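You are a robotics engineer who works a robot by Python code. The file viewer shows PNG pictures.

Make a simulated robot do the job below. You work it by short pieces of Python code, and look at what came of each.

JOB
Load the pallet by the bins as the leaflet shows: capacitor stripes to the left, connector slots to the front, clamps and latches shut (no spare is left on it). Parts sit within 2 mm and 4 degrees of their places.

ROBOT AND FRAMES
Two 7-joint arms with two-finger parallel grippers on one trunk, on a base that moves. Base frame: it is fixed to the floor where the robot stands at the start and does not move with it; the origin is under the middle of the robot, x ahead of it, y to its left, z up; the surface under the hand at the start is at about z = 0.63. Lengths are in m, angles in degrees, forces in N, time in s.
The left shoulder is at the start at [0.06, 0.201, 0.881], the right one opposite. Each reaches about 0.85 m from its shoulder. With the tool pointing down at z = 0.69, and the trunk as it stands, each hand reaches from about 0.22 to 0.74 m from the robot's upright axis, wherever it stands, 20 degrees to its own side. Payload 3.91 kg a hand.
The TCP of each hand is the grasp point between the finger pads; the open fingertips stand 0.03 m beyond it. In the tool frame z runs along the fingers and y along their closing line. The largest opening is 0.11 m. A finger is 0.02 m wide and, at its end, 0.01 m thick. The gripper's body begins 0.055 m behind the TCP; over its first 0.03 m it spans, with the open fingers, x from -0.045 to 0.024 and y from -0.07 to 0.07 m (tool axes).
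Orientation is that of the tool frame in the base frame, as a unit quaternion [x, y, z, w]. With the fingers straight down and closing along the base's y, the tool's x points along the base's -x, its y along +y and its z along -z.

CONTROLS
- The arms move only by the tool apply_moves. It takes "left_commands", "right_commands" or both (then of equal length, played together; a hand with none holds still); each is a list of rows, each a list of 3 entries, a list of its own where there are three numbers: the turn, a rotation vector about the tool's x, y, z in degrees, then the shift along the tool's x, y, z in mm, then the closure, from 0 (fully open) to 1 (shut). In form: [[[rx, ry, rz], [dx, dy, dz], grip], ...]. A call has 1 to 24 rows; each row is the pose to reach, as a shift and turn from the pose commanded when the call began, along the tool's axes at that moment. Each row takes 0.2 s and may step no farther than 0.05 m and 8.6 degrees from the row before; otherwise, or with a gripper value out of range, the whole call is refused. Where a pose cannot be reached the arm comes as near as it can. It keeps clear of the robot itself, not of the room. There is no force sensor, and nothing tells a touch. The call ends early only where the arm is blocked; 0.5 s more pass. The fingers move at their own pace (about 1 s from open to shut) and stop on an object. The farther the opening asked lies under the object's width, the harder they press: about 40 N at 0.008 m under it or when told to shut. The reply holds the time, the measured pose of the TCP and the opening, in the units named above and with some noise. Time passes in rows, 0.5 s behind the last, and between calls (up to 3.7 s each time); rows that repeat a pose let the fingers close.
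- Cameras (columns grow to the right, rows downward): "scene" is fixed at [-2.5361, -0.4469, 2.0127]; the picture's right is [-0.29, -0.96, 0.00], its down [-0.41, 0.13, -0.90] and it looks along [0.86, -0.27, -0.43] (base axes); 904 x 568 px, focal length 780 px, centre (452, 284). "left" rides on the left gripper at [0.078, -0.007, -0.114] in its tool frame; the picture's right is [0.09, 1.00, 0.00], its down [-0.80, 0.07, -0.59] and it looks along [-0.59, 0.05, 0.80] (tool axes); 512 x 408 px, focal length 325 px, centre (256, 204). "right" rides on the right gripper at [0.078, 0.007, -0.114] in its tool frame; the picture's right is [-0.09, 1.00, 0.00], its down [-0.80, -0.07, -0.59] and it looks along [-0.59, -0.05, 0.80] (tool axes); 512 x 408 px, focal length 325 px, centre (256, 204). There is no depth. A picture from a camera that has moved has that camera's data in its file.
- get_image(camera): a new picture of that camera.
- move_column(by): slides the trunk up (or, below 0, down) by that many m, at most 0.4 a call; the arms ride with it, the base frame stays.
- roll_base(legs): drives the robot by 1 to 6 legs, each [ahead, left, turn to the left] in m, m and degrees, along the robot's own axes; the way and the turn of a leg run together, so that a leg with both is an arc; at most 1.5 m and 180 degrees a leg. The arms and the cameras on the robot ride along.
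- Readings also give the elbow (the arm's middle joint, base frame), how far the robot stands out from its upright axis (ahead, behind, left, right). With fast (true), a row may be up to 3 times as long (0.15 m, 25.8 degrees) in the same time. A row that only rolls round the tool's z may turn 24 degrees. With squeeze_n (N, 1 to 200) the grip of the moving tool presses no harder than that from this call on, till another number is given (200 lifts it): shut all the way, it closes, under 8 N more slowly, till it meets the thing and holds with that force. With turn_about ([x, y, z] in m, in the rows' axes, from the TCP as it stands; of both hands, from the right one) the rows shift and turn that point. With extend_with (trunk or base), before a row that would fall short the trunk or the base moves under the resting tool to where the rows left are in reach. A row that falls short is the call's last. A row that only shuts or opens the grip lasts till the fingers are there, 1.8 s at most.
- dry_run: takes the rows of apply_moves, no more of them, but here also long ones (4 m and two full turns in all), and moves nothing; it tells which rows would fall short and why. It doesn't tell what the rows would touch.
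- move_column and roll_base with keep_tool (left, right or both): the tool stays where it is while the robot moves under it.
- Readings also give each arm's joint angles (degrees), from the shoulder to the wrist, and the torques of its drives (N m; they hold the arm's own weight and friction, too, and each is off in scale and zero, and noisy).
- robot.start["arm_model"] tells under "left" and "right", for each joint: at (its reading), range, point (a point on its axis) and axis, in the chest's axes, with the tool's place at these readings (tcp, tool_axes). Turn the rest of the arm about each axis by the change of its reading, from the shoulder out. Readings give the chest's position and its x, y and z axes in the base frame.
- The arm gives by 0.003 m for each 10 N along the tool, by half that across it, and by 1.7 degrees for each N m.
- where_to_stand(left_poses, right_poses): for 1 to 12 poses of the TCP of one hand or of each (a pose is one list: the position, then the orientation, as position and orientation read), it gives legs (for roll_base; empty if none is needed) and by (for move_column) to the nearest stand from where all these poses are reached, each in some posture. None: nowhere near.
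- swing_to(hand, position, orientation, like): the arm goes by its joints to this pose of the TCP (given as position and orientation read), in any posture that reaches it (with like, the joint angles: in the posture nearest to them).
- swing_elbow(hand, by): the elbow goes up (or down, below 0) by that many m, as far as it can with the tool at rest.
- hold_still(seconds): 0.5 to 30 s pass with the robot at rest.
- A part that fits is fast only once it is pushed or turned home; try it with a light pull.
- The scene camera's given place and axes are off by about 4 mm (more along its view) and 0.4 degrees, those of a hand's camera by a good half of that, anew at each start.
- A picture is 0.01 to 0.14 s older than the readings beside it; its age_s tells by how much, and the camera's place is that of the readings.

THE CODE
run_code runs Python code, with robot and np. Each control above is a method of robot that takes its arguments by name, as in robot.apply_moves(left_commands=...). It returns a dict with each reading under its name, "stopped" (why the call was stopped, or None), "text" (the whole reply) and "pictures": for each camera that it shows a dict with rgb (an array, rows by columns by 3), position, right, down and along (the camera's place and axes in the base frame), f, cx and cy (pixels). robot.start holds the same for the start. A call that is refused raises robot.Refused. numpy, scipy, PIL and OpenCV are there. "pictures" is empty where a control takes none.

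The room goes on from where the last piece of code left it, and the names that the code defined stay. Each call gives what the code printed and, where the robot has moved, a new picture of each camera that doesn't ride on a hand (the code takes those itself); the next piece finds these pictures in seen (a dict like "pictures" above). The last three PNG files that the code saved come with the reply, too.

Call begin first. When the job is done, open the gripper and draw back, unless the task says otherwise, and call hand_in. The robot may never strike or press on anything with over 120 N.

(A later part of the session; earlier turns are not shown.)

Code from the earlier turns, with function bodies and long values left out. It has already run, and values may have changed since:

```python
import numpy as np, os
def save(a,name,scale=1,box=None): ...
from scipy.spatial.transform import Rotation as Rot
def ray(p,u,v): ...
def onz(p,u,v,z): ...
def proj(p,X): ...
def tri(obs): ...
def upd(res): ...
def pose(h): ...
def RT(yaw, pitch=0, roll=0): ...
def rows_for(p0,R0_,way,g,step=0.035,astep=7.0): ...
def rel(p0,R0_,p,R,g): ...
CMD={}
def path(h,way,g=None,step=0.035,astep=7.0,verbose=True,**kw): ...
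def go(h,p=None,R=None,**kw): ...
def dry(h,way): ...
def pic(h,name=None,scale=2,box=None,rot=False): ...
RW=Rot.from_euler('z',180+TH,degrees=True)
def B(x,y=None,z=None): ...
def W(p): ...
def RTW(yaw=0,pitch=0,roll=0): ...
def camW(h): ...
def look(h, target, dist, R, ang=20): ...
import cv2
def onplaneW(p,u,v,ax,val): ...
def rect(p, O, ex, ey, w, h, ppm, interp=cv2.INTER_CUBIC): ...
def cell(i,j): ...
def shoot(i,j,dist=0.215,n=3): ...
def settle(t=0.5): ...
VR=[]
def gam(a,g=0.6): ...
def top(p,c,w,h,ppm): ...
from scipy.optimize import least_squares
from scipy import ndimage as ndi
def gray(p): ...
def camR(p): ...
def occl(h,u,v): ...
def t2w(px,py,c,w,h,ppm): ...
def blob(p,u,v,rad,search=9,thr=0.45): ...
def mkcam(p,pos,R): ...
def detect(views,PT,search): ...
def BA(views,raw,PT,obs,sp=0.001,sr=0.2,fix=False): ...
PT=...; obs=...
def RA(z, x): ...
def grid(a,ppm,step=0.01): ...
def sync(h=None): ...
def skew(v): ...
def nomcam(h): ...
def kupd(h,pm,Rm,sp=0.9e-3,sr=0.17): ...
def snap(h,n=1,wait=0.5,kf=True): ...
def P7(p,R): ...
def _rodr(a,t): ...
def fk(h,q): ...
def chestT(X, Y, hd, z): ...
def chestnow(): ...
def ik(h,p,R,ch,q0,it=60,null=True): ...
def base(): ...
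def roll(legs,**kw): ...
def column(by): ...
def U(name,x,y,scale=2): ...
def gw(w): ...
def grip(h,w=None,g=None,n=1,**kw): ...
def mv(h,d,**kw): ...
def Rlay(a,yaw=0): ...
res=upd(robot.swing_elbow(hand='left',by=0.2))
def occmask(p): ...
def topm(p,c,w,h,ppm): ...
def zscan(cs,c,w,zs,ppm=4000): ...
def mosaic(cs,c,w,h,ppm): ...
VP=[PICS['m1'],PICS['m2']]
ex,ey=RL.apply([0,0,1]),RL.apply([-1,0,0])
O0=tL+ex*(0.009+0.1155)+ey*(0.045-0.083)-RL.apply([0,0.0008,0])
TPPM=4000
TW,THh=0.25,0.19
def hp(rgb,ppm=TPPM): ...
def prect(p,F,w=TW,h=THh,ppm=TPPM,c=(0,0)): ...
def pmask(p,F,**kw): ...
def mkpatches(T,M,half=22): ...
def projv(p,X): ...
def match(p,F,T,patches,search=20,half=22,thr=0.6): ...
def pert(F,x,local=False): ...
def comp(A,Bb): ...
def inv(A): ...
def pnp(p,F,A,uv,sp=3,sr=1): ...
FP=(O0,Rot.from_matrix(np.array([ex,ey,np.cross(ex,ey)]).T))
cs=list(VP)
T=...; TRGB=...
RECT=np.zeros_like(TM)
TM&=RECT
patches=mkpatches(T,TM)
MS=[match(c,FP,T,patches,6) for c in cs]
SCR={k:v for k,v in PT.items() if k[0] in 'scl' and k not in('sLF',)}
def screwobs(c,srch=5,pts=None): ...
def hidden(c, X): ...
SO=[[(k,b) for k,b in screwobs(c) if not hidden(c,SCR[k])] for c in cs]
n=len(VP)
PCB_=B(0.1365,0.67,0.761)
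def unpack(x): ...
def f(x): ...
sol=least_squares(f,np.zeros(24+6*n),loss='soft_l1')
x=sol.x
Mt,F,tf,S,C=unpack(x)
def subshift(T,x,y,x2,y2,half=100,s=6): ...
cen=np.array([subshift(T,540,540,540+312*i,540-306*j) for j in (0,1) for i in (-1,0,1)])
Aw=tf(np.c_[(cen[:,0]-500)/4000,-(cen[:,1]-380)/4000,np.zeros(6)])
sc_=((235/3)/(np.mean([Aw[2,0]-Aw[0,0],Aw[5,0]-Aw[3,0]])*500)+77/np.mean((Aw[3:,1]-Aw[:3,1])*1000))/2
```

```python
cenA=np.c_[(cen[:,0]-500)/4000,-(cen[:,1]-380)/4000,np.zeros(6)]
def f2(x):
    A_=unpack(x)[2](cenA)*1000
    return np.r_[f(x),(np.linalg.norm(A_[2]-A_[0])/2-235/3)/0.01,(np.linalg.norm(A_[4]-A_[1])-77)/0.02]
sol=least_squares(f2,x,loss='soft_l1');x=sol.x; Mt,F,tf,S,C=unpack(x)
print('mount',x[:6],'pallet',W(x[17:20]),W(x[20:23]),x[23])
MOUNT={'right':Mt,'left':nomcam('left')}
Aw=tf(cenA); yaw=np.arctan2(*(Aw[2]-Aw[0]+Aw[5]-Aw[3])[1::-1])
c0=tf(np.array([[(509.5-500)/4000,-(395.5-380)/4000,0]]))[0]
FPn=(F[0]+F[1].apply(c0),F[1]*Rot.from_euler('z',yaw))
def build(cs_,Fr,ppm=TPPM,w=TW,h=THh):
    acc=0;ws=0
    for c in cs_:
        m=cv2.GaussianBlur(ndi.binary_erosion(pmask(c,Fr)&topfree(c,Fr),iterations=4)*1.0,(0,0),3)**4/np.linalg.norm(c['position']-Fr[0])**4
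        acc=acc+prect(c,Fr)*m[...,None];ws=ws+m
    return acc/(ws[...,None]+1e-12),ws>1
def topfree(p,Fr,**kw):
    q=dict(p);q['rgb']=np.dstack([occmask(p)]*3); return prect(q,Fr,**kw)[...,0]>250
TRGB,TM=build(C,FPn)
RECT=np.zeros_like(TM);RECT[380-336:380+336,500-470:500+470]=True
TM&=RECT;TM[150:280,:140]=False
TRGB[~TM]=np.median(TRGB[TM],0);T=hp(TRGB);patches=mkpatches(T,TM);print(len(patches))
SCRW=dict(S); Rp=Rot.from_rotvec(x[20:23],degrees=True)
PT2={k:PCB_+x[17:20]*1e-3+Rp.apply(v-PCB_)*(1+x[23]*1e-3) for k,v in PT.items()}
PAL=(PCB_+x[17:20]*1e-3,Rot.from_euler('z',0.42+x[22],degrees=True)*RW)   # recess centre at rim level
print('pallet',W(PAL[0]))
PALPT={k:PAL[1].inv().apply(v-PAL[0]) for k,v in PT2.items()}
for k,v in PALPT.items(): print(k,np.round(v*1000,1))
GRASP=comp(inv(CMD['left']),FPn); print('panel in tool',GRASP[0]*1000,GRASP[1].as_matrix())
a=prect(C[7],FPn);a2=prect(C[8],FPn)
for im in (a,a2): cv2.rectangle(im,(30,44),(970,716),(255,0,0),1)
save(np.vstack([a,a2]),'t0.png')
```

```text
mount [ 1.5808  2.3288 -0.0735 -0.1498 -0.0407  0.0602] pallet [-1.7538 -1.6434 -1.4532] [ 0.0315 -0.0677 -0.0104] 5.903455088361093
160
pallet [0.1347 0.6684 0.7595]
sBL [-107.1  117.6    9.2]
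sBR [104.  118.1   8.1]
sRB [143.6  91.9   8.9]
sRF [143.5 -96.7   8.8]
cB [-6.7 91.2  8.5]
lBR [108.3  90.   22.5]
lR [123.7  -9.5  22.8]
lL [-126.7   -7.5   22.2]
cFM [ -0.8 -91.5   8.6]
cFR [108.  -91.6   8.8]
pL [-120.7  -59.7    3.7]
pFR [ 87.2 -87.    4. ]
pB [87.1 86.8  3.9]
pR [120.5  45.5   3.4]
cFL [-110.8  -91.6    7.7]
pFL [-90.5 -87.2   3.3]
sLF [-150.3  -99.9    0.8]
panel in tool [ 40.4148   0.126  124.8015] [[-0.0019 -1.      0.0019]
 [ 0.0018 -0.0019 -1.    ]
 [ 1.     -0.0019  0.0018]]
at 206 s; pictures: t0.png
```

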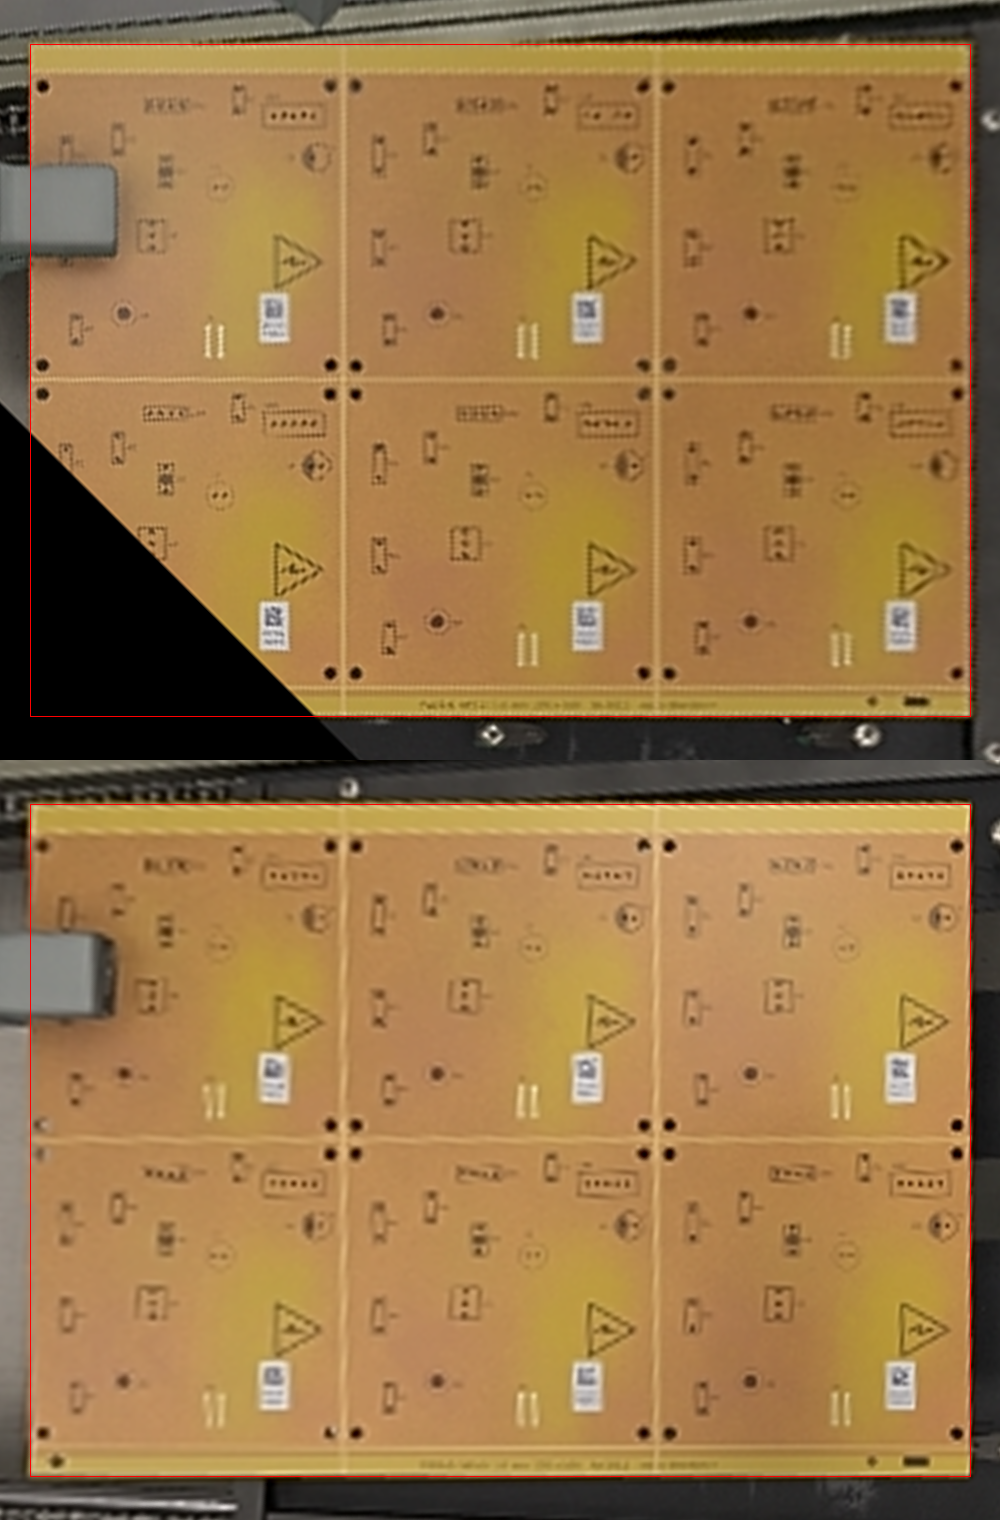

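```python
def cam(p): return mkcam(p,*comp(p['cmd'],MOUNT[p['h']]))
def shot(h,n=2,wait=0.8,kf=True): return cam(snap(h,n,wait,kf))
def PW(v): return PAL[0]+PAL[1].apply(np.array(v,float)*1e-3)     # pallet mm -> base
def toP(X): return PAL[1].inv().apply(np.array(X)-PAL[0])*1e3
def RTP(yaw=0,pitch=0,rol=0): return PAL[1]*RW.inv()*RTW(yaw,pitch,rol)
def panel_at(a,dx=0,dy=0,dz=0):
    R=PAL[1]*Rot.from_euler('y',a,degrees=True)
    return PW([117.3+dx,dy,-1.6+dz])-R.apply([0.1175,0,-0.0016]),R
def locate_screws(c,skip=(),srch=4):
    pts={k:PAL[0]+PAL[1].apply(v) for k,v in PALPT.items() if k[0] in 'scl' and k!='sLF' and k not in skip}
    o=screwobs(c,srch,pts); A=np.array([PALPT[k] for k,b in o]);uv=np.array([b for k,b in o])
    q=pnp(c,PAL,A,uv,1.0,0.15); print('screws',[(k,round(float(e),1)) for (k,b),e in zip(o,q['e'])],'shift',np.round(toP(q['position'])-toP(c['position']),1)); return q
def locate_panel(c,F0,first=24):
    q=c
    for s in (first,5):
        A,uv=match(q,F0,T,patches,s); q=pnp(q,F0,A,uv,5,2)
    # move the panel instead of the camera
    D=comp((c['position'],camR(c)),inv((q['position'],camR(q))))
    return comp(D,F0),q
def show_panel(Fm):
    print('panel corners (pallet mm)',[np.round(toP(Fm[0]+Fm[1].apply([a*.1175,b*.084,-.0016])),1).tolist() for a,b in((1,1),(1,-1),(-1,1),(-1,-1))])
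tgt=comp(panel_at(10,0,0,45),inv(GRASP)); go('left',*tgt,step=0.015,astep=3)
R=RTP(10,-8); go('right',look('right',PW((35,-5,10)),0.33,R,19),R,verbose=False)
tgt=comp(panel_at(10,0,0,28),inv(GRASP)); go('left',*tgt,step=0.008)
snap('left')
c=locate_screws(shot('right'),skip=('lL','cFL'))
Fm,q=locate_panel(c,comp(CMD['left'],GRASP)); print(len(q['e']),np.median(q['e'])); show_panel(Fm); show_panel(comp(CMD['left'],GRASP))
save(c['rgb'][::-1,::-1],'m1.png',2)
```

```text
left at [ 0.2449 -0.6654  0.8478] err mm [-1.  -1.2  1.4] rot [ 0.13 -0.14 -0.3 ] w 0.0006 q [42.3, 72.4, 43.6, 92.2, 20.9, 46.3, -34.8]
left at [ 0.2448 -0.6639  0.8305] err mm [-1.1  0.3  1.1] rot [ 0.01 -0.17 -0.2 ] w 0.0006 q [42.4, 74.6, 42.6, 90.8, 20.2, 46.5, -36.1]
screws [('sBL', 3.1), ('sBR', 0.0), ('sRB', 0.3), ('lBR', 3.1), ('lR', 0.2)] shift [ 0.1 -0.   1.4]
146 0.07586330698439757
panel corners (pallet mm) [[117.8, 82.6, 28.0], [116.8, -85.4, 28.1], [-113.6, 84.0, 69.2], [-114.6, -84.0, 69.3]]
panel corners (pallet mm) [[117.4, 83.5, 26.6], [117.2, -84.5, 26.6], [-114.0, 83.8, 67.5], [-114.2, -84.2, 67.5]]
at 212 s; pictures: scene, m1.png
```

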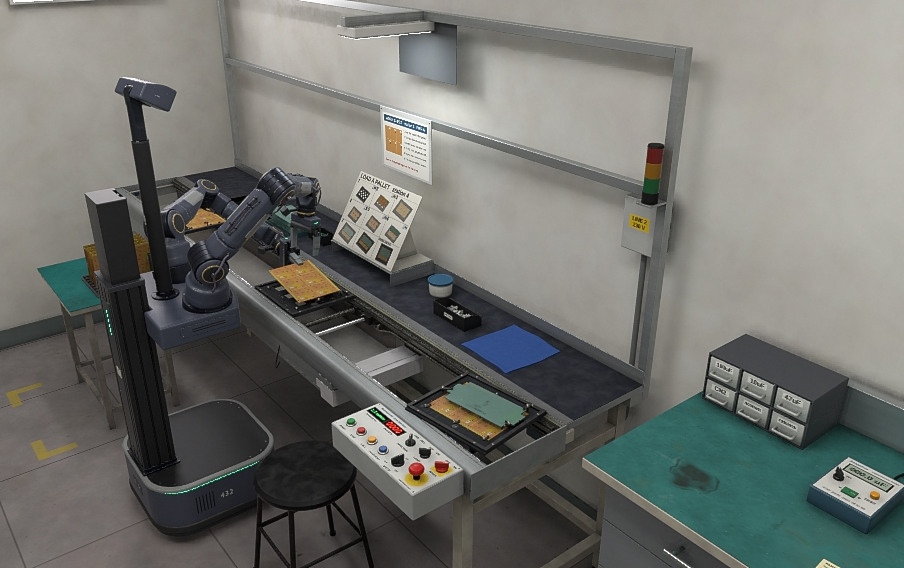

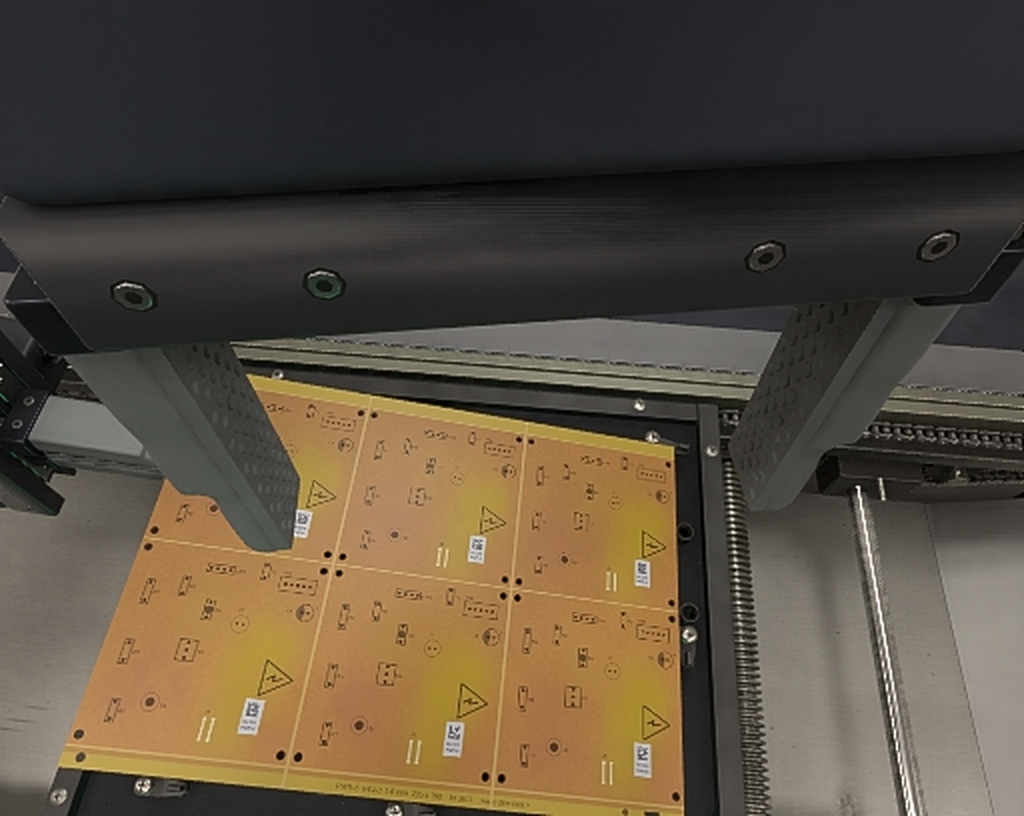

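```python
tgt=comp(panel_at(10,-0.5,0,8),inv(GRASP)); go('left',*tgt,step=0.005)
R=RTP(90,-8); go('right',look('right',PW((65,0,5)),0.29,R,19),R,verbose=False)
c=locate_screws(shot('right'),skip=('lL','cFL','sBL'))
Fm,q=locate_panel(c,comp(CMD['left'],GRASP)); print(len(q['e']),np.median(q['e'])); show_panel(Fm); show_panel(comp(CMD['left'],GRASP))
save(c['rgb'][::-1,::-1],'m1.png',2)
```

```text
left at [ 0.2462 -0.6652  0.8108] err mm [-0.1 -1.2  1.4] rot [ 0.13 -0.14 -0.3 ] w 0.0006 q [42.5, 77.3, 41.5, 88.8, 19.4, 47.0, -37.5]
screws [('sBR', 0.5), ('cB', 4.7), ('lBR', 0.3), ('lR', 0.3), ('cFR', 0.2)] shift [ 0.5 -0.4  0.1]
129 0.07659695005642096
panel corners (pallet mm) [[117.5, 83.0, 6.8], [116.6, -85.0, 7.0], [-113.8, 84.3, 47.9], [-114.8, -83.7, 48.0]]
panel corners (pallet mm) [[116.8, 84.0, 6.4], [116.8, -84.0, 6.4], [-114.6, 84.0, 47.2], [-114.6, -84.0, 47.2]]
at 217 s; pictures: scene, m1.png
```

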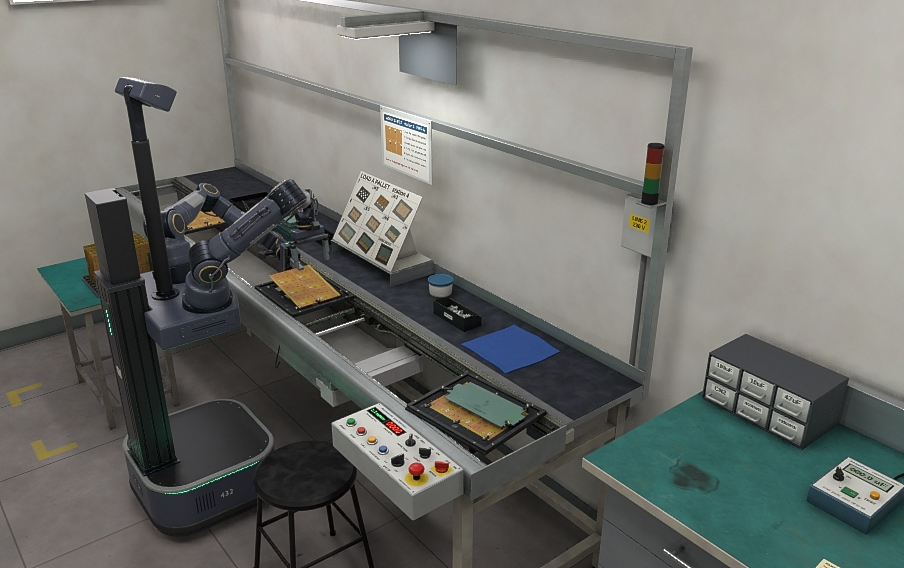

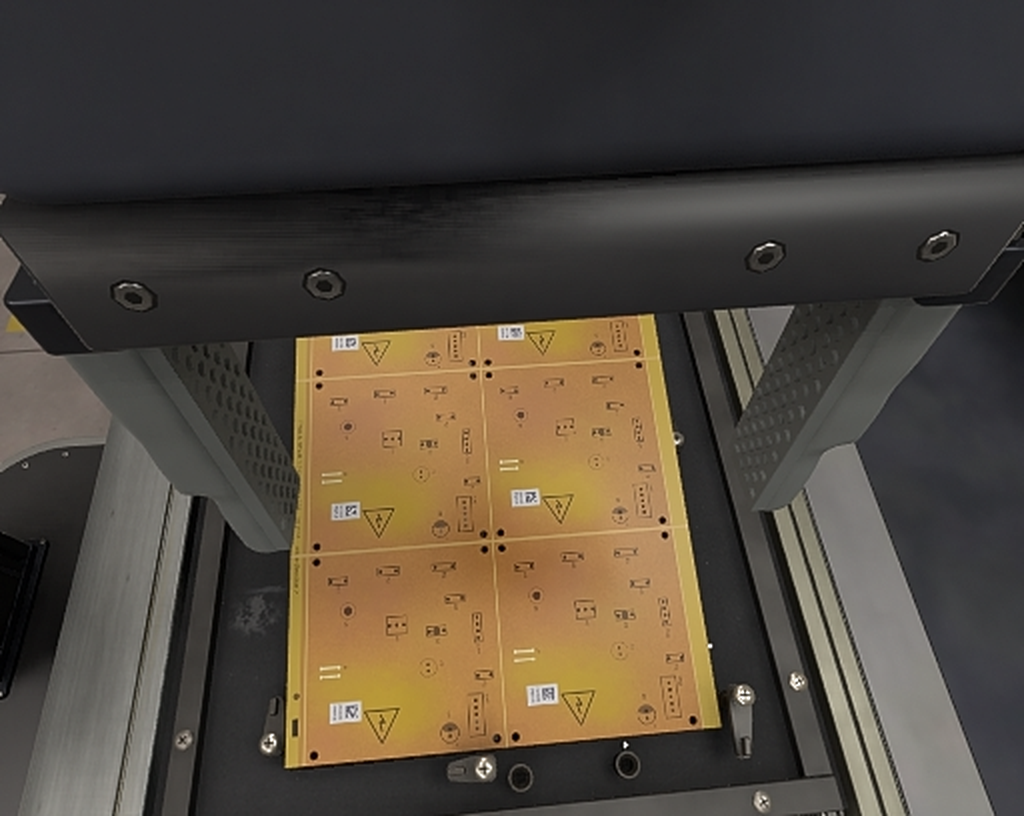

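```python
GRASP=comp(inv(CMD['left']),Fm)
go('left',*comp(panel_at(10,-0.5,0,5),inv(GRASP)),step=0.005,verbose=False)
c=locate_screws(shot('right',kf=False),skip=('lL','cFL','sBL','cB'))
Fm,q=locate_panel(c,comp(CMD['left'],GRASP)); show_panel(Fm)
GRASP=comp(inv(CMD['left']),Fm)
go('left',*comp(panel_at(10,-0.4,0,0),inv(GRASP)),step=0.002,verbose=False)
c=locate_screws(shot('right',kf=False),skip=('lL','cFL','sBL','cB'))
Fm,q=locate_panel(c,comp(CMD['left'],GRASP)); show_panel(Fm)
save(gam(prect(c,PAL,0.16,0.22,5000,c=(0.07,0))),'m1.png')
```

```text
screws [('sBR', 0.5), ('lBR', 0.3), ('lR', 0.2), ('cFR', 0.1)] shift [ 0.4 -0.3 -0.1]
panel corners (pallet mm) [[116.9, 85.4, 4.3], [117.6, -82.6, 4.1], [-114.8, 84.4, 43.8], [-114.1, -83.6, 43.6]]
screws [('sBR', 0.5), ('lBR', 0.3), ('lR', 0.2), ('cFR', 0.1)] shift [ 0.4 -0.3  0.1]
panel corners (pallet mm) [[117.1, 83.1, -0.8], [116.7, -84.9, -0.9], [-114.4, 83.6, 39.8], [-114.8, -84.4, 39.7]]
at 221 s; pictures: scene, m1.png
```

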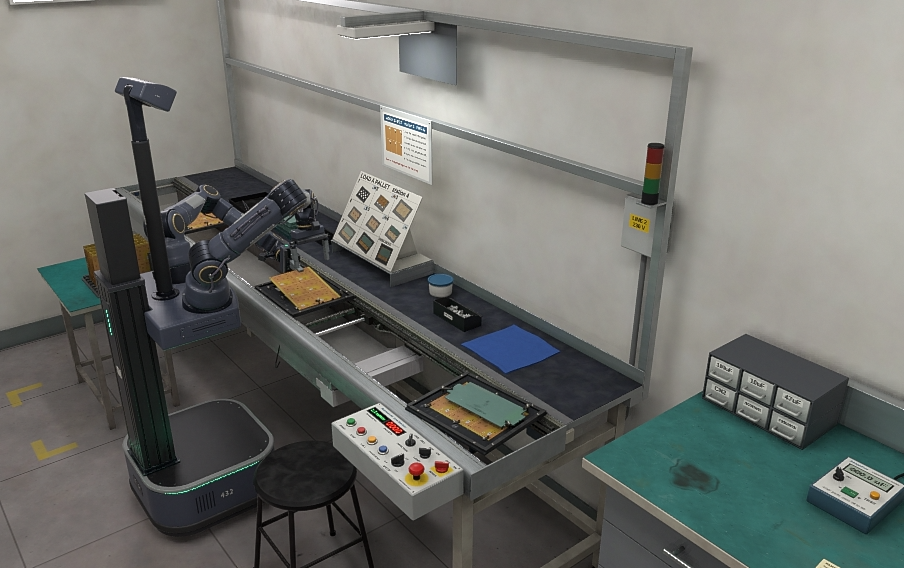

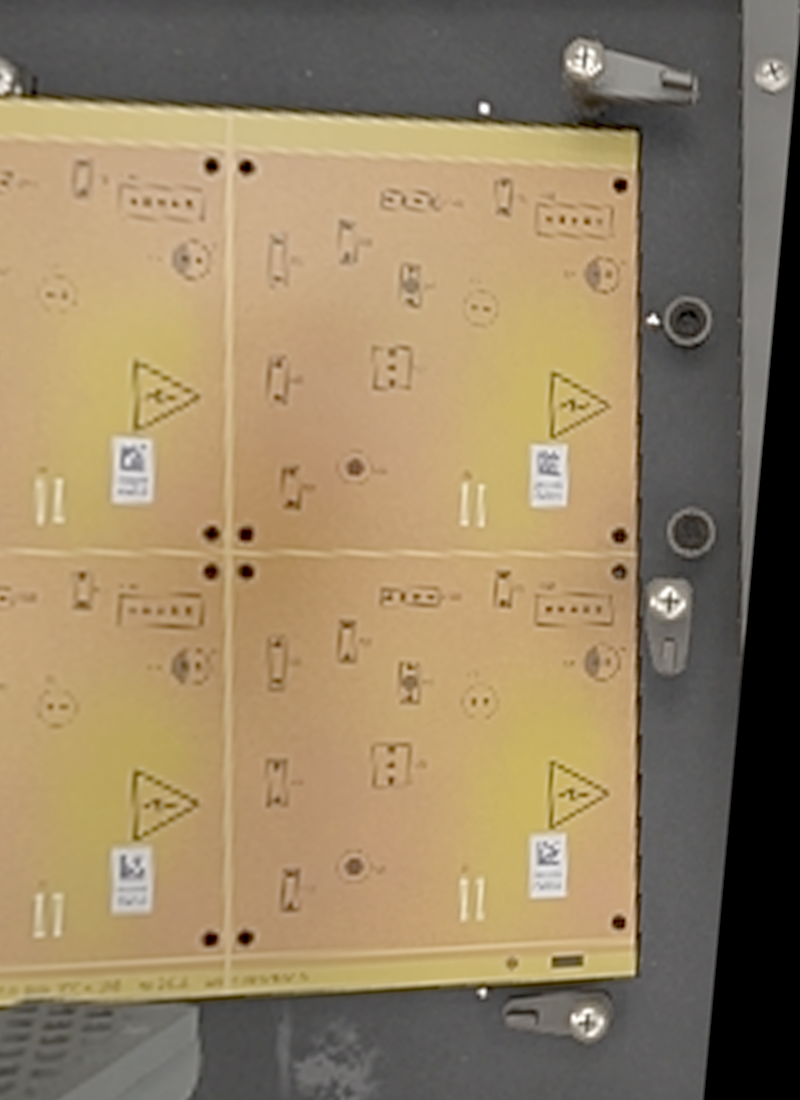

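```python
def mvP(h,d,**kw): return go(h,CMD[h][0]+PAL[1].apply(np.array(d,float)*1e-3),**kw)
def chk():
    c=locate_screws(shot('right',kf=False),skip=('lL','cFL','sBL','cB'))
    Fm,q=locate_panel(c,FMl[0]); FMl[0]=Fm; show_panel(Fm); return c
FMl=[Fm]
mvP('left',(0,0.6,-0.2),verbose=False); chk()
mvP('left',(0.2,0,-1.2),verbose=False); c=chk()
```

```text
screws [('sBR', 0.5), ('lBR', 0.3), ('lR', 0.2), ('cFR', 0.1)] shift [ 0.4 -0.3  0.1]
panel corners (pallet mm) [[116.8, 84.0, -0.8], [116.5, -84.0, -0.9], [-114.6, 84.5, 39.8], [-115.0, -83.5, 39.7]]
screws [('sBR', 0.5), ('lBR', 0.4), ('lR', 0.2), ('cFR', 0.1)] shift [ 0.4 -0.3  0.2]
panel corners (pallet mm) [[117.5, 83.6, -1.2], [117.1, -84.4, -1.4], [-114.1, 84.1, 38.2], [-114.5, -83.9, 38.0]]
at 223 s; pictures: scene
```

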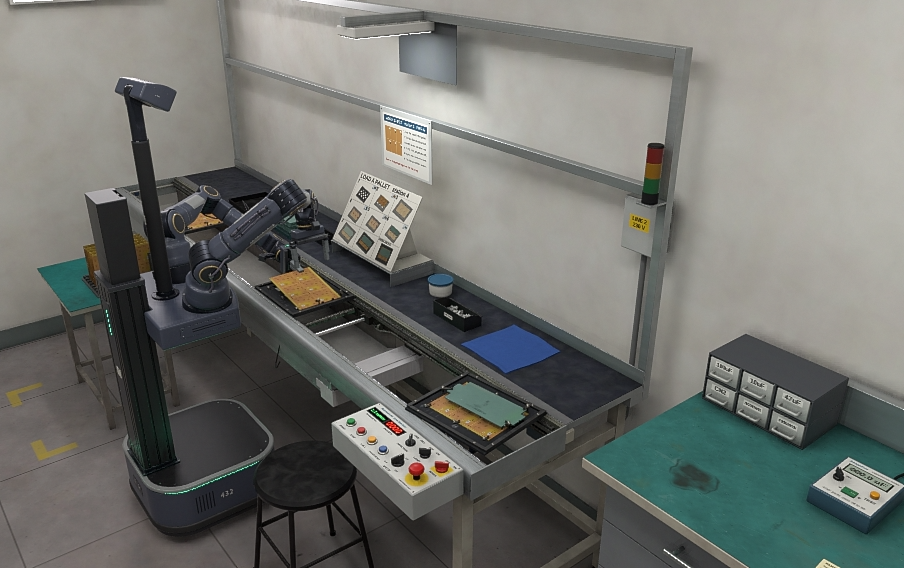

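```python
def mvT(h,d,**kw): return go(h,CMD[h][0]+CMD[h][1].apply(np.array(d,float)*1e-3),**kw)
grip('left',0.010); settle(); chk()
for w in (0.022,0.034,0.046):
    mvT('left',(0,-5.3,0),step=0.003,verbose=False); grip('left',w)
settle(); c=chk()
p=snap('left',1,kf=False); save(gam(p['rgb'])[::-1,::-1],'m2.png',2)
print(toP(CMD['left'][0]))
```

```text
left width 0.0092 None
screws [('sBR', 0.5), ('lBR', 0.4), ('lR', 0.2), ('cFR', 0.1)] shift [ 0.4 -0.2 -0. ]
panel corners (pallet mm) [[117.2, 83.9, -1.4], [116.6, -84.1, -1.4], [-115.1, 84.6, 34.4], [-115.6, -83.4, 34.4]]
left width 0.0223 None
left width 0.0344 None
left width 0.0465 None
screws [('sBR', 0.5), ('lBR', 0.3), ('lR', 0.2), ('cFR', 0.1)] shift [ 0.4 -0.3  0.1]
panel corners (pallet mm) [[116.8, 83.7, -1.2], [116.4, -84.3, -1.3], [-115.8, 84.2, 31.8], [-116.2, -83.8, 31.7]]
[-118.9685   40.5395   55.9331]
at 232 s; pictures: scene, m2.png
```

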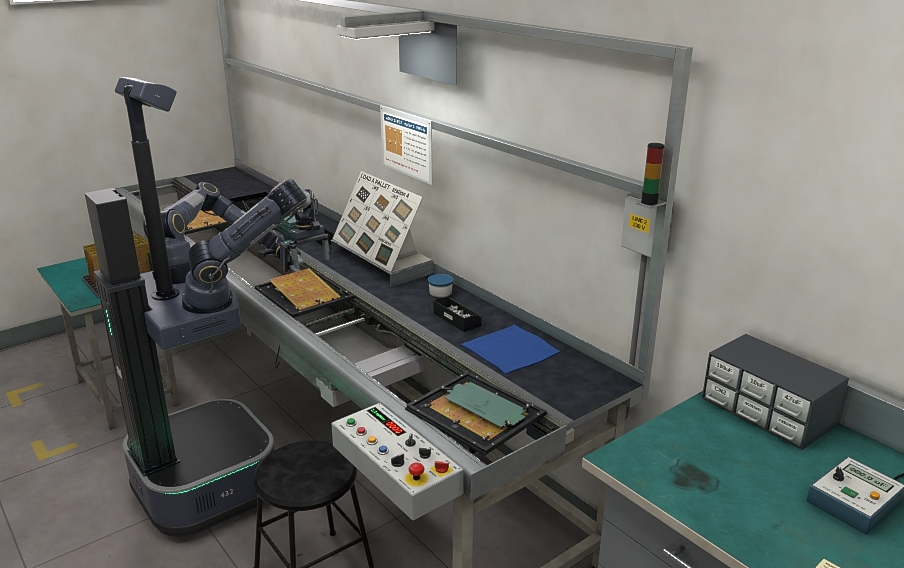

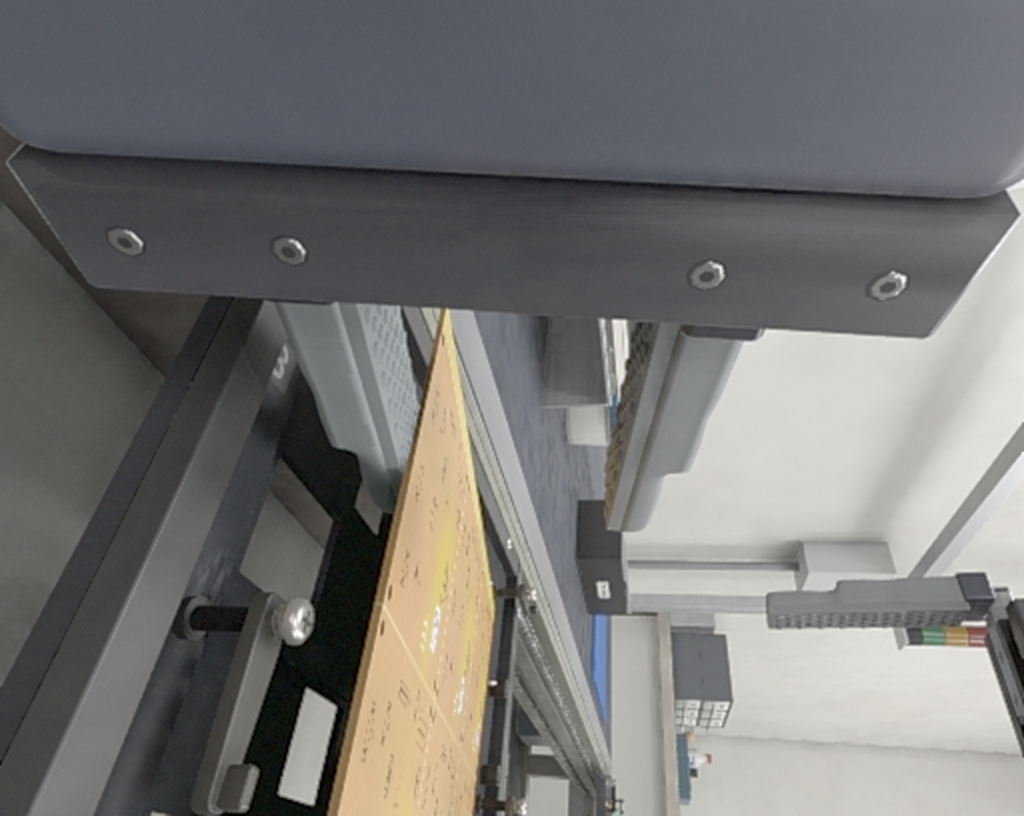

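```python
def turn_about(h,Pt,axis,ang,n=None,shift=(0,0,0),**kw):
    p0,R0_=CMD[h]; n=n or max(1,int(abs(ang)/2.5)); way=[]
    for i in range(1,n+1):
        Q=Rot.from_rotvec(np.array(axis)*ang*i/n,degrees=True); way.append((Pt+Q.apply(p0-Pt)+np.array(shift)*i/n,Q*R0_))
    return path(h,way,**kw)
PY=PAL[1].apply([0,1,0]);PX=PAL[1].apply([1,0,0]);PZ=np.array([0,0,1.])
E=PW((-116,40.5,31.7))
turn_about('left',E,PY,26); chk()
turn_about('left',E,PY,26); c=chk()
p=snap('left',1,kf=False); save(gam(p['rgb'])[::-1,::-1],'m2.png',2)
t,R=CMD['left']; print('tip inner',toP(t+R.apply([0,0.0232,0.029])),'outer',toP(t+R.apply([0,0.0337,0.029])))
```

```text
left at [ 0.233  -0.6683  0.8159] err mm [-0.8  0.6  1.6] rot [0.06 0.17 0.16] w 0.0465 q [25.5, 60.4, 29.6, 96.3, 15.4, 32.6, -21.3]
screws [('sBR', 0.4), ('lBR', 0.2), ('lR', 0.1), ('cFR', 0.0)] shift [ 0.  -0.1  0.3]
panel corners (pallet mm) [[117.9, 83.3, -1.2], [118.1, -84.7, -1.4], [-114.9, 83.0, 31.0], [-114.7, -85.0, 30.8]]
left at [ 0.2252 -0.6733  0.8085] err mm [ 0.1 -0.9 -0. ] rot [-0.03  0.24 -0.19] w 0.0465 q [-3.5, 52.5, 6.0, 96.4, 6.4, 29.9, 2.2]
screws [('sBR', 0.3), ('lBR', 0.4), ('lR', 0.1), ('cFR', 0.1)] shift [ 0.2 -0.1  0.5]
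panel corners (pallet mm) [[118.2, 82.8, -1.0], [117.9, -85.2, -1.2], [-115.0, 83.1, 28.3], [-115.3, -84.9, 28.1]]
tip inner [-105.7054   40.4751   12.4812] outer [-114.9904   40.4498    7.5782]
at 239 s; pictures: scene, m2.png
```

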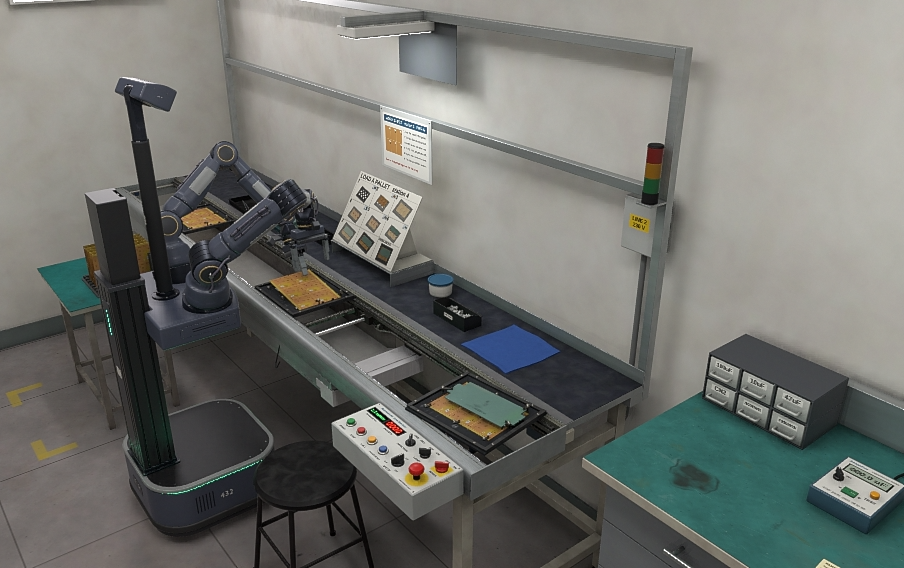

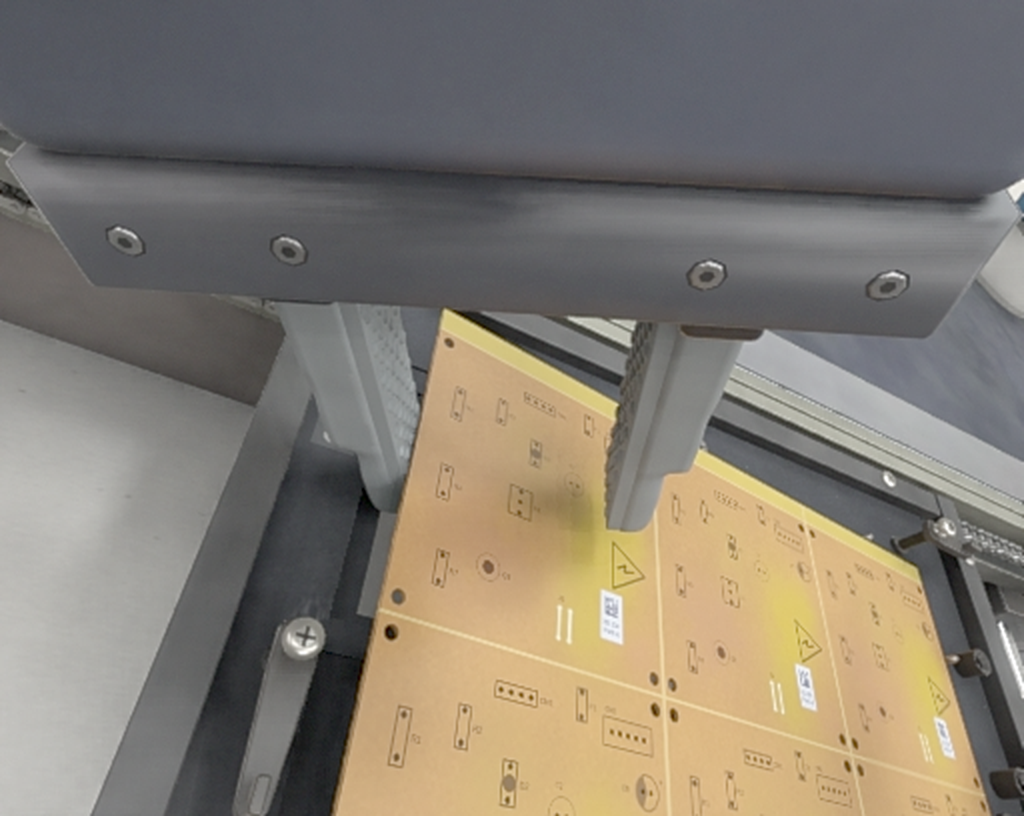

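```python
mvP('left',(-1.5,0.6,-5),step=0.001,verbose=False); chk()
mvP('left',(-5,0,0),step=0.0007,verbose=False); chk()
p=snap('left',1,kf=False); save(gam(p['rgb'])[::-1,::-1],'m2.png',2)
```

```text
screws [('sBR', 0.4), ('lBR', 0.3), ('lR', 0.0), ('cFR', 0.0)] shift [ 0.1 -0.1  0.4]
panel corners (pallet mm) [[118.2, 82.9, -1.1], [117.2, -85.1, -1.3], [-115.6, 84.3, 23.2], [-116.6, -83.7, 23.0]]
screws [('sBR', 0.4), ('lBR', 0.3), ('lR', 0.0), ('cFR', 0.0)] shift [ 0.2 -0.1  0.4]
panel corners (pallet mm) [[118.3, 82.9, -1.1], [118.2, -85.1, -1.3], [-116.2, 82.9, 15.1], [-116.2, -85.1, 14.9]]
at 245 s; pictures: scene, m2.png
```

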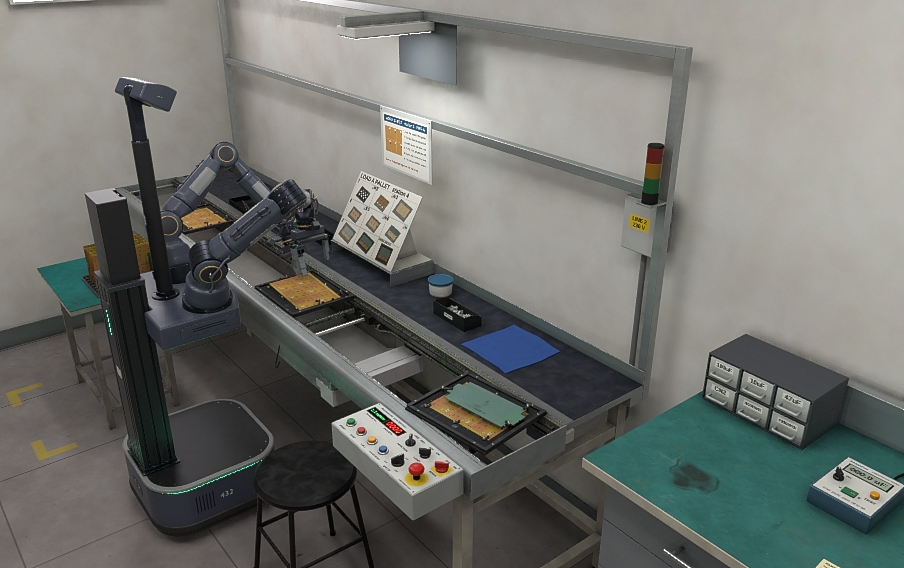

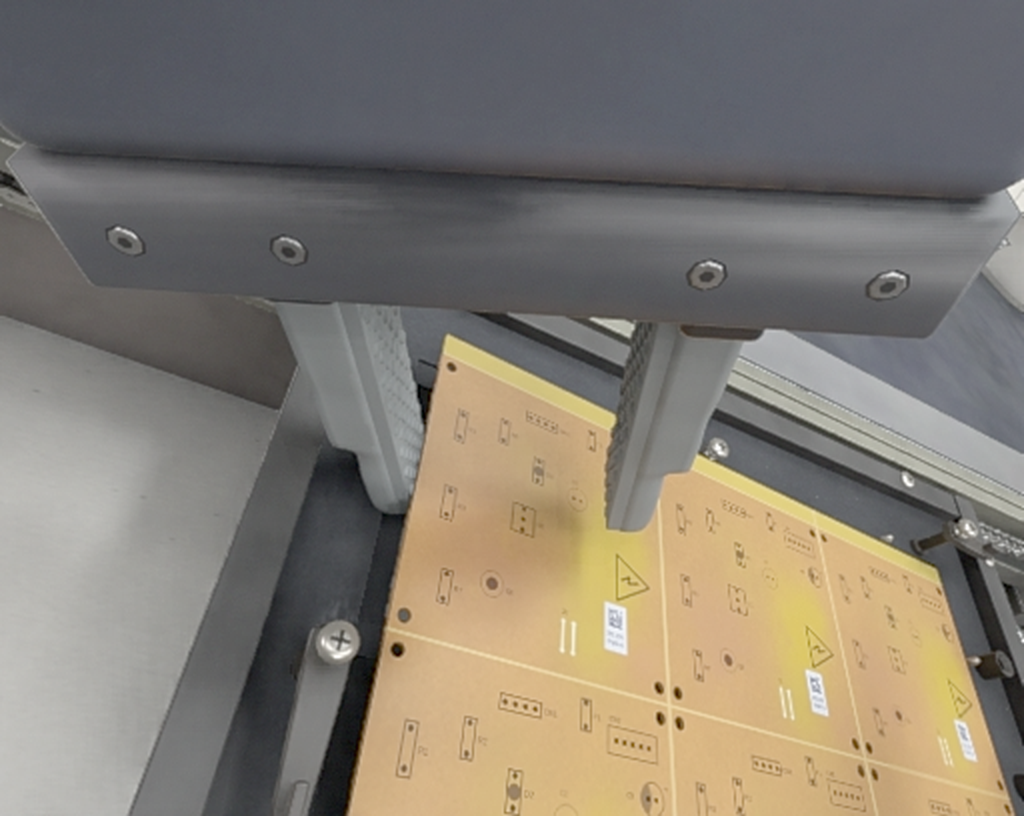

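```python
mvP('left',(-3,0.8,-1),step=0.0006,verbose=False); chk()
mvP('left',(-5,0,0),step=0.0006,verbose=False); chk()
p=snap('left',1,kf=False); save(gam(p['rgb'])[::-1,::-1],'m2.png',2)
```

```text
screws [('sBR', 0.3), ('lBR', 0.3), ('lR', 0.0), ('cFR', 0.0)] shift [ 0.2 -0.1  0.3]
panel corners (pallet mm) [[118.3, 82.9, -1.1], [118.2, -85.1, -1.4], [-116.5, 83.0, 8.6], [-116.6, -85.0, 8.4]]
screws [('sBR', 0.3), ('lBR', 0.3), ('lR', 0.0), ('cFR', 0.0)] shift [ 0.2 -0.1  0.4]
panel corners (pallet mm) [[118.3, 82.9, -1.2], [118.3, -85.1, -1.3], [-116.7, 82.8, -1.5], [-116.7, -85.2, -1.7]]
at 251 s; pictures: scene, m2.png
```

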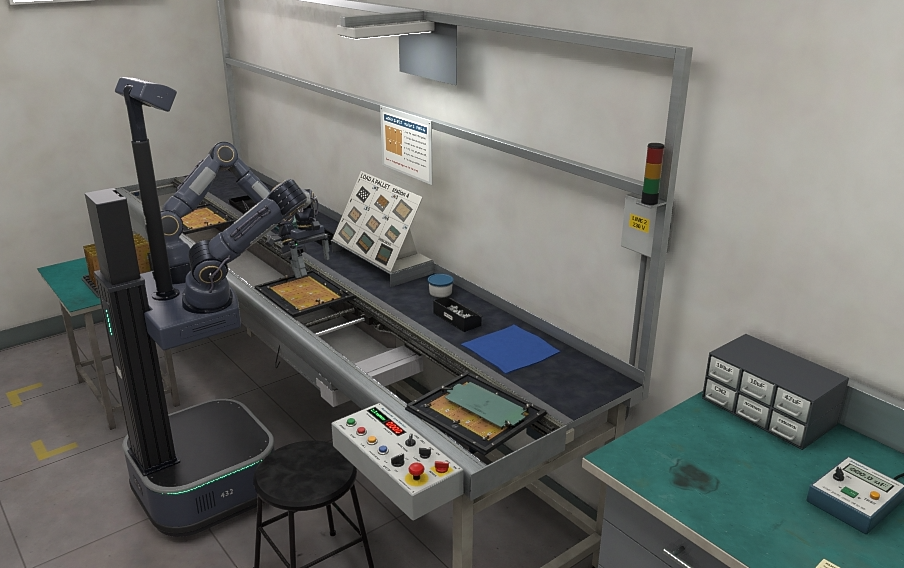

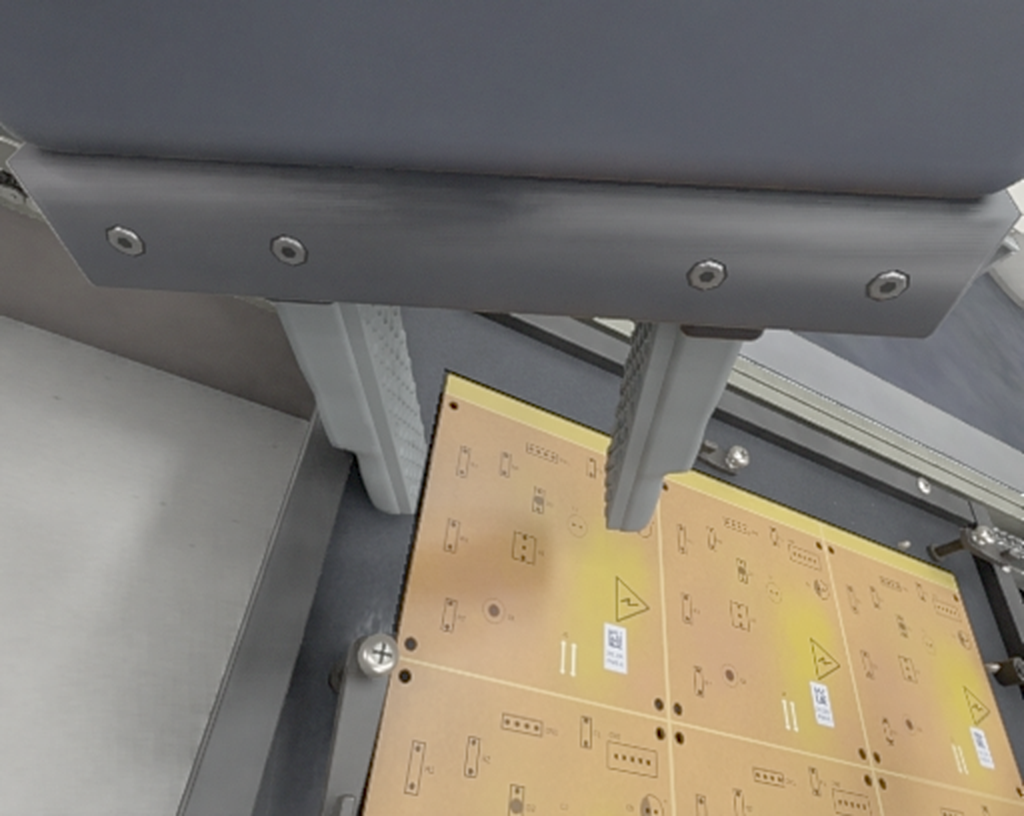

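```python
mvP('left',(-3,0,60),step=0.01,verbose=False)
PAN=FMl[0]
go('left',B(-0.25,0.62,1.0),RTW(0,0),g=0)
def calviews(h,lst):
    out=[]
    for (dx,dy,dist,yaw,pit,rol) in lst:
        R=RTP(yaw,pit,rol); go(h,look(h,PW((dx,dy,0)),dist,R,20),R,verbose=False); out.append(snap(h,1,1.0))
    return out
CVR=calviews('right',[(0,0,0.25,90,0,0),(0,0,0.25,130,10,0),(0,0,0.25,45,15,0),(0,0,0.24,0,25,0),(-60,30,0.23,0,-18,0),(0,0,0.25,-45,0,0),(0,0,0.25,-85,0,0),(0,0,0.25,-20,0,-25),(0,0,0.25,20,0,25),(60,-30,0.22,0,-10,0),(0,0,0.33,0,-10,0)])
go('right',B(0.42,0.6,1.02),RTW(0,0))
CVL=calviews('left',[(0,0,0.33,0,-10,0),(0,0,0.25,-90,0,0),(0,0,0.25,-130,10,0),(0,0,0.25,-45,15,0),(0,0,0.24,0,25,0),(-60,30,0.23,0,-18,0),(0,0,0.25,45,0,0),(0,0,0.25,80,0,0),(0,0,0.25,20,0,20),(0,0,0.25,-20,0,-25),(40,-30,0.22,0,-10,0)])
for p in CVR+CVL: print(p['q'])
```

```text
left at [ 0.4604 -0.4871  1.0003] err mm [ 1.4 -1.1  0.3] rot [0.1  0.35 0.04] w 0.1101 q [-2.4, 9.7, -11.2, 104.5, -19.8, 64.4, 0.3]
right at [-0.1717 -0.7123  1.0185] err mm [ 0.4 -0.4 -1.5] rot [ 0.16  0.03 -0.21] w 0.1099 q [51.4, 7.6, 41.6, 102.5, -26.4, 70.0, -1.6]
[14.1, 51.7, 47.9, 100.2, -60.7, 68.4, -28.9]
[22.9, 58.5, 56.6, 93.4, -58.0, 73.7, -77.5]
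[21.3, 38.5, 42.0, 117.7, -62.1, 40.8, 16.2]
[-2.4, 38.4, 26.6, 129.5, -96.3, 42.4, 106.7]
[-1.5, 67.6, 36.2, 66.7, -43.0, 84.5, 44.8]
[-0.6, 42.6, 26.8, 103.5, -45.4, 55.7, 99.0]
[-7.6, 42.0, 18.4, 102.4, -39.8, 52.9, 135.6]
[-15.4, 61.3, 24.9, 80.7, -50.3, 86.3, 80.7]
[33.9, 53.0, 51.2, 96.8, -40.3, 60.5, 12.3]
[16.2, 48.5, 36.0, 99.9, -48.6, 65.9, 45.8]
[6.3, 43.9, 41.6, 89.9, -39.7, 80.5, 48.0]
[-33.7, 50.3, 2.1, 75.0, -12.2, 74.8, 43.0]
[-23.3, 54.9, 17.0, 85.5, -35.9, 58.9, -30.6]
[-9.9, 58.3, 29.7, 82.0, -37.4, 62.1, -75.8]
[-30.8, 43.4, 1.6, 106.9, -31.1, 29.0, 13.1]
[-70.5, 54.7, -31.2, 111.6, -22.4, 18.0, 69.0]
[-23.9, 64.1, -4.9, 64.3, -7.0, 75.8, 27.7]
[-48.8, 54.5, -19.1, 88.0, -1.0, 50.7, 82.3]
[-54.3, 57.2, -27.4, 86.7, 8.4, 51.8, 110.9]
[-48.7, 71.0, -15.9, 60.8, -9.0, 80.5, 65.2]
[-9.9, 49.3, 10.8, 92.7, -3.0, 44.8, 1.7]
[-38.8, 62.9, -5.2, 76.0, -6.1, 61.1, 41.9]
at 324 s; pictures: scene
```

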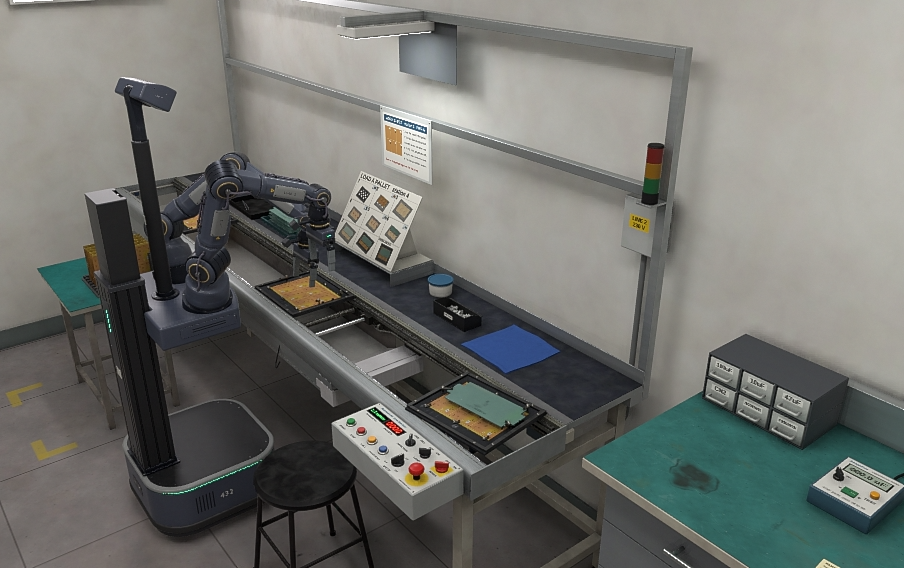

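```python
def onpanel(c,first=24):
    q=c
    for s in (first,5,3):
        A,uv=match(q,PAN,T,patches,s)
        if len(A)<6: print('few matches',len(A)); return c
        q=pnp(q,PAN,A,uv,5,2)
    return q
ALL=CVR+CVL
LOC=[onpanel(cam(p)) for p in ALL]
print([(len(c['e']),round(float(np.median(c['e'])),2)) for c in LOC])
def dpose(A,Bb): return np.r_[W(A[0]-Bb[0])*1e3,W((A[1]*Bb[1].inv()).as_rotvec(degrees=True))]
def camF(c): return (np.array(c['position']),camR(c))
def fused(p):
    t,Rc=nomcam(p['h']); Rt=camR(p)*Rc.inv(); return (p['position']-Rt.apply(t),Rt)
def solve(src):
    def g(x):
        Pn=pert(PAN,x[12:18]); M={'right':pert(nomcam('right'),x[:6]),'left':pert(nomcam('left'),x[6:12])}
        return M,Pn,np.array([dpose(comp(comp(comp(Pn,inv(PAN)),camF(c)),inv(M[p['h']])),src(p)) for p,c in zip(ALL,LOC)])
    s=least_squares(lambda x:(g(x)[2]/[.5,.5,.5,.12,.12,.12]).ravel(),np.zeros(18),loss='soft_l1'); M,Pn,r=g(s.x)
    print(np.round(s.x,2),'\n rms',np.round(r.std(0),2)); return M,Pn,r,s
for nm,src in (('tcp',lambda p:p['tcp']),('cam',fused),('cmd',lambda p:p['cmd'])):
    print(nm); M,Pn,r,s=solve(src)
print(np.round(r,2)); print(np.sqrt(np.diag(np.linalg.inv(s.jac.T@s.jac))))
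```

```text
[(115, 0.07), (126, 0.06), (127, 0.06), (137, 0.07), (104, 0.07), (132, 0.06), (140, 0.07), (138, 0.06), (130, 0.07), (121, 0.07), (157, 0.08), (138, 0.08), (127, 0.08), (122, 0.07), (127, 0.06), (127, 0.07), (83, 0.06), (117, 0.08), (111, 0.07), (123, 0.06), (130, 0.07), (130, 0.07)]
tcp
[ 1.6   1.84 -1.9  -0.24 -0.05  0.08  6.21 -0.63 -3.77 -0.06 -0.41 -0.01 -0.39 -0.85  1.74  0.09 -0.1  -0.14] 
 rms [0.6  0.62 0.73 0.07 0.06 0.07]
cam
[ 1.96  2.09 -0.44 -0.14 -0.06  0.07  6.26 -0.44 -1.66 -0.09 -0.39 -0.03 -0.11 -0.2  -0.23  0.08 -0.06 -0.11] 
 rms [0.76 0.45 0.55 0.06 0.05 0.05]
cmd
[ 1.65  2.   -0.94 -0.14 -0.01  0.14  6.07 -0.3  -2.8  -0.03 -0.4   0.08 -0.13 -0.52  0.43  0.11 -0.09 -0.2 ] 
 rms [0.34 0.33 0.26 0.09 0.11 0.1 ]
[[-0.06 -0.12  0.42 -0.03 -0.15 -0.05]
 [ 0.47  0.12  0.09 -0.03  0.06  0.12]
 [ 0.05 -0.35 -0.16 -0.07  0.3   0.25]
 [ 0.31  0.54  0.09  0.08  0.1  -0.07]
 [ 0.41  0.06  0.28  0.06 -0.15 -0.08]
 [ 0.61 -0.1   0.06 -0.08  0.16  0.07]
 [ 0.03  0.23 -0.31 -0.01 -0.03 -0.1 ]
 [-0.33 -0.19 -0.25  0.07 -0.   -0.01]
 [ 0.27  0.05  0.02  0.12  0.   -0.09]
 [ 0.16 -0.14 -0.01 -0.1  -0.05  0.13]
 [-0.64  0.32 -0.58 -0.2  -0.09  0.12]
 [ 0.22  0.04  0.11  0.08  0.05  0.01]
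 [-0.22 -0.6   0.17 -0.05  0.01  0.16]
 [-0.55  0.06  0.23  0.15 -0.04  0.04]
 [-0.51  0.2   0.21 -0.13 -0.12 -0.03]
 [ 0.04  0.47  0.45  0.01 -0.02 -0.05]
 [ 0.24 -0.1  -0.28 -0.03  0.16 -0.16]
 [-0.17 -0.23 -0.26  0.12 -0.01  0.05]
 [-0.13 -0.12  0.13  0.14 -0.04 -0.01]
 [-0.55 -0.07 -0.49 -0.13  0.02  0.05]
 [-0.07  0.66  0.02  0.06 -0.07 -0.02]
 [ 0.16 -0.74 -0.13  0.01  0.12 -0.07]]
[0.2233 0.3026 0.5554 0.0486 0.0543 0.1155 0.2296 0.316  0.5524 0.0548 0.0485 0.1125 0.1809 0.1793 0.5303 0.04   0.0384 0.1064]
at 324 s; pictures: none, as the robot has not moved
```

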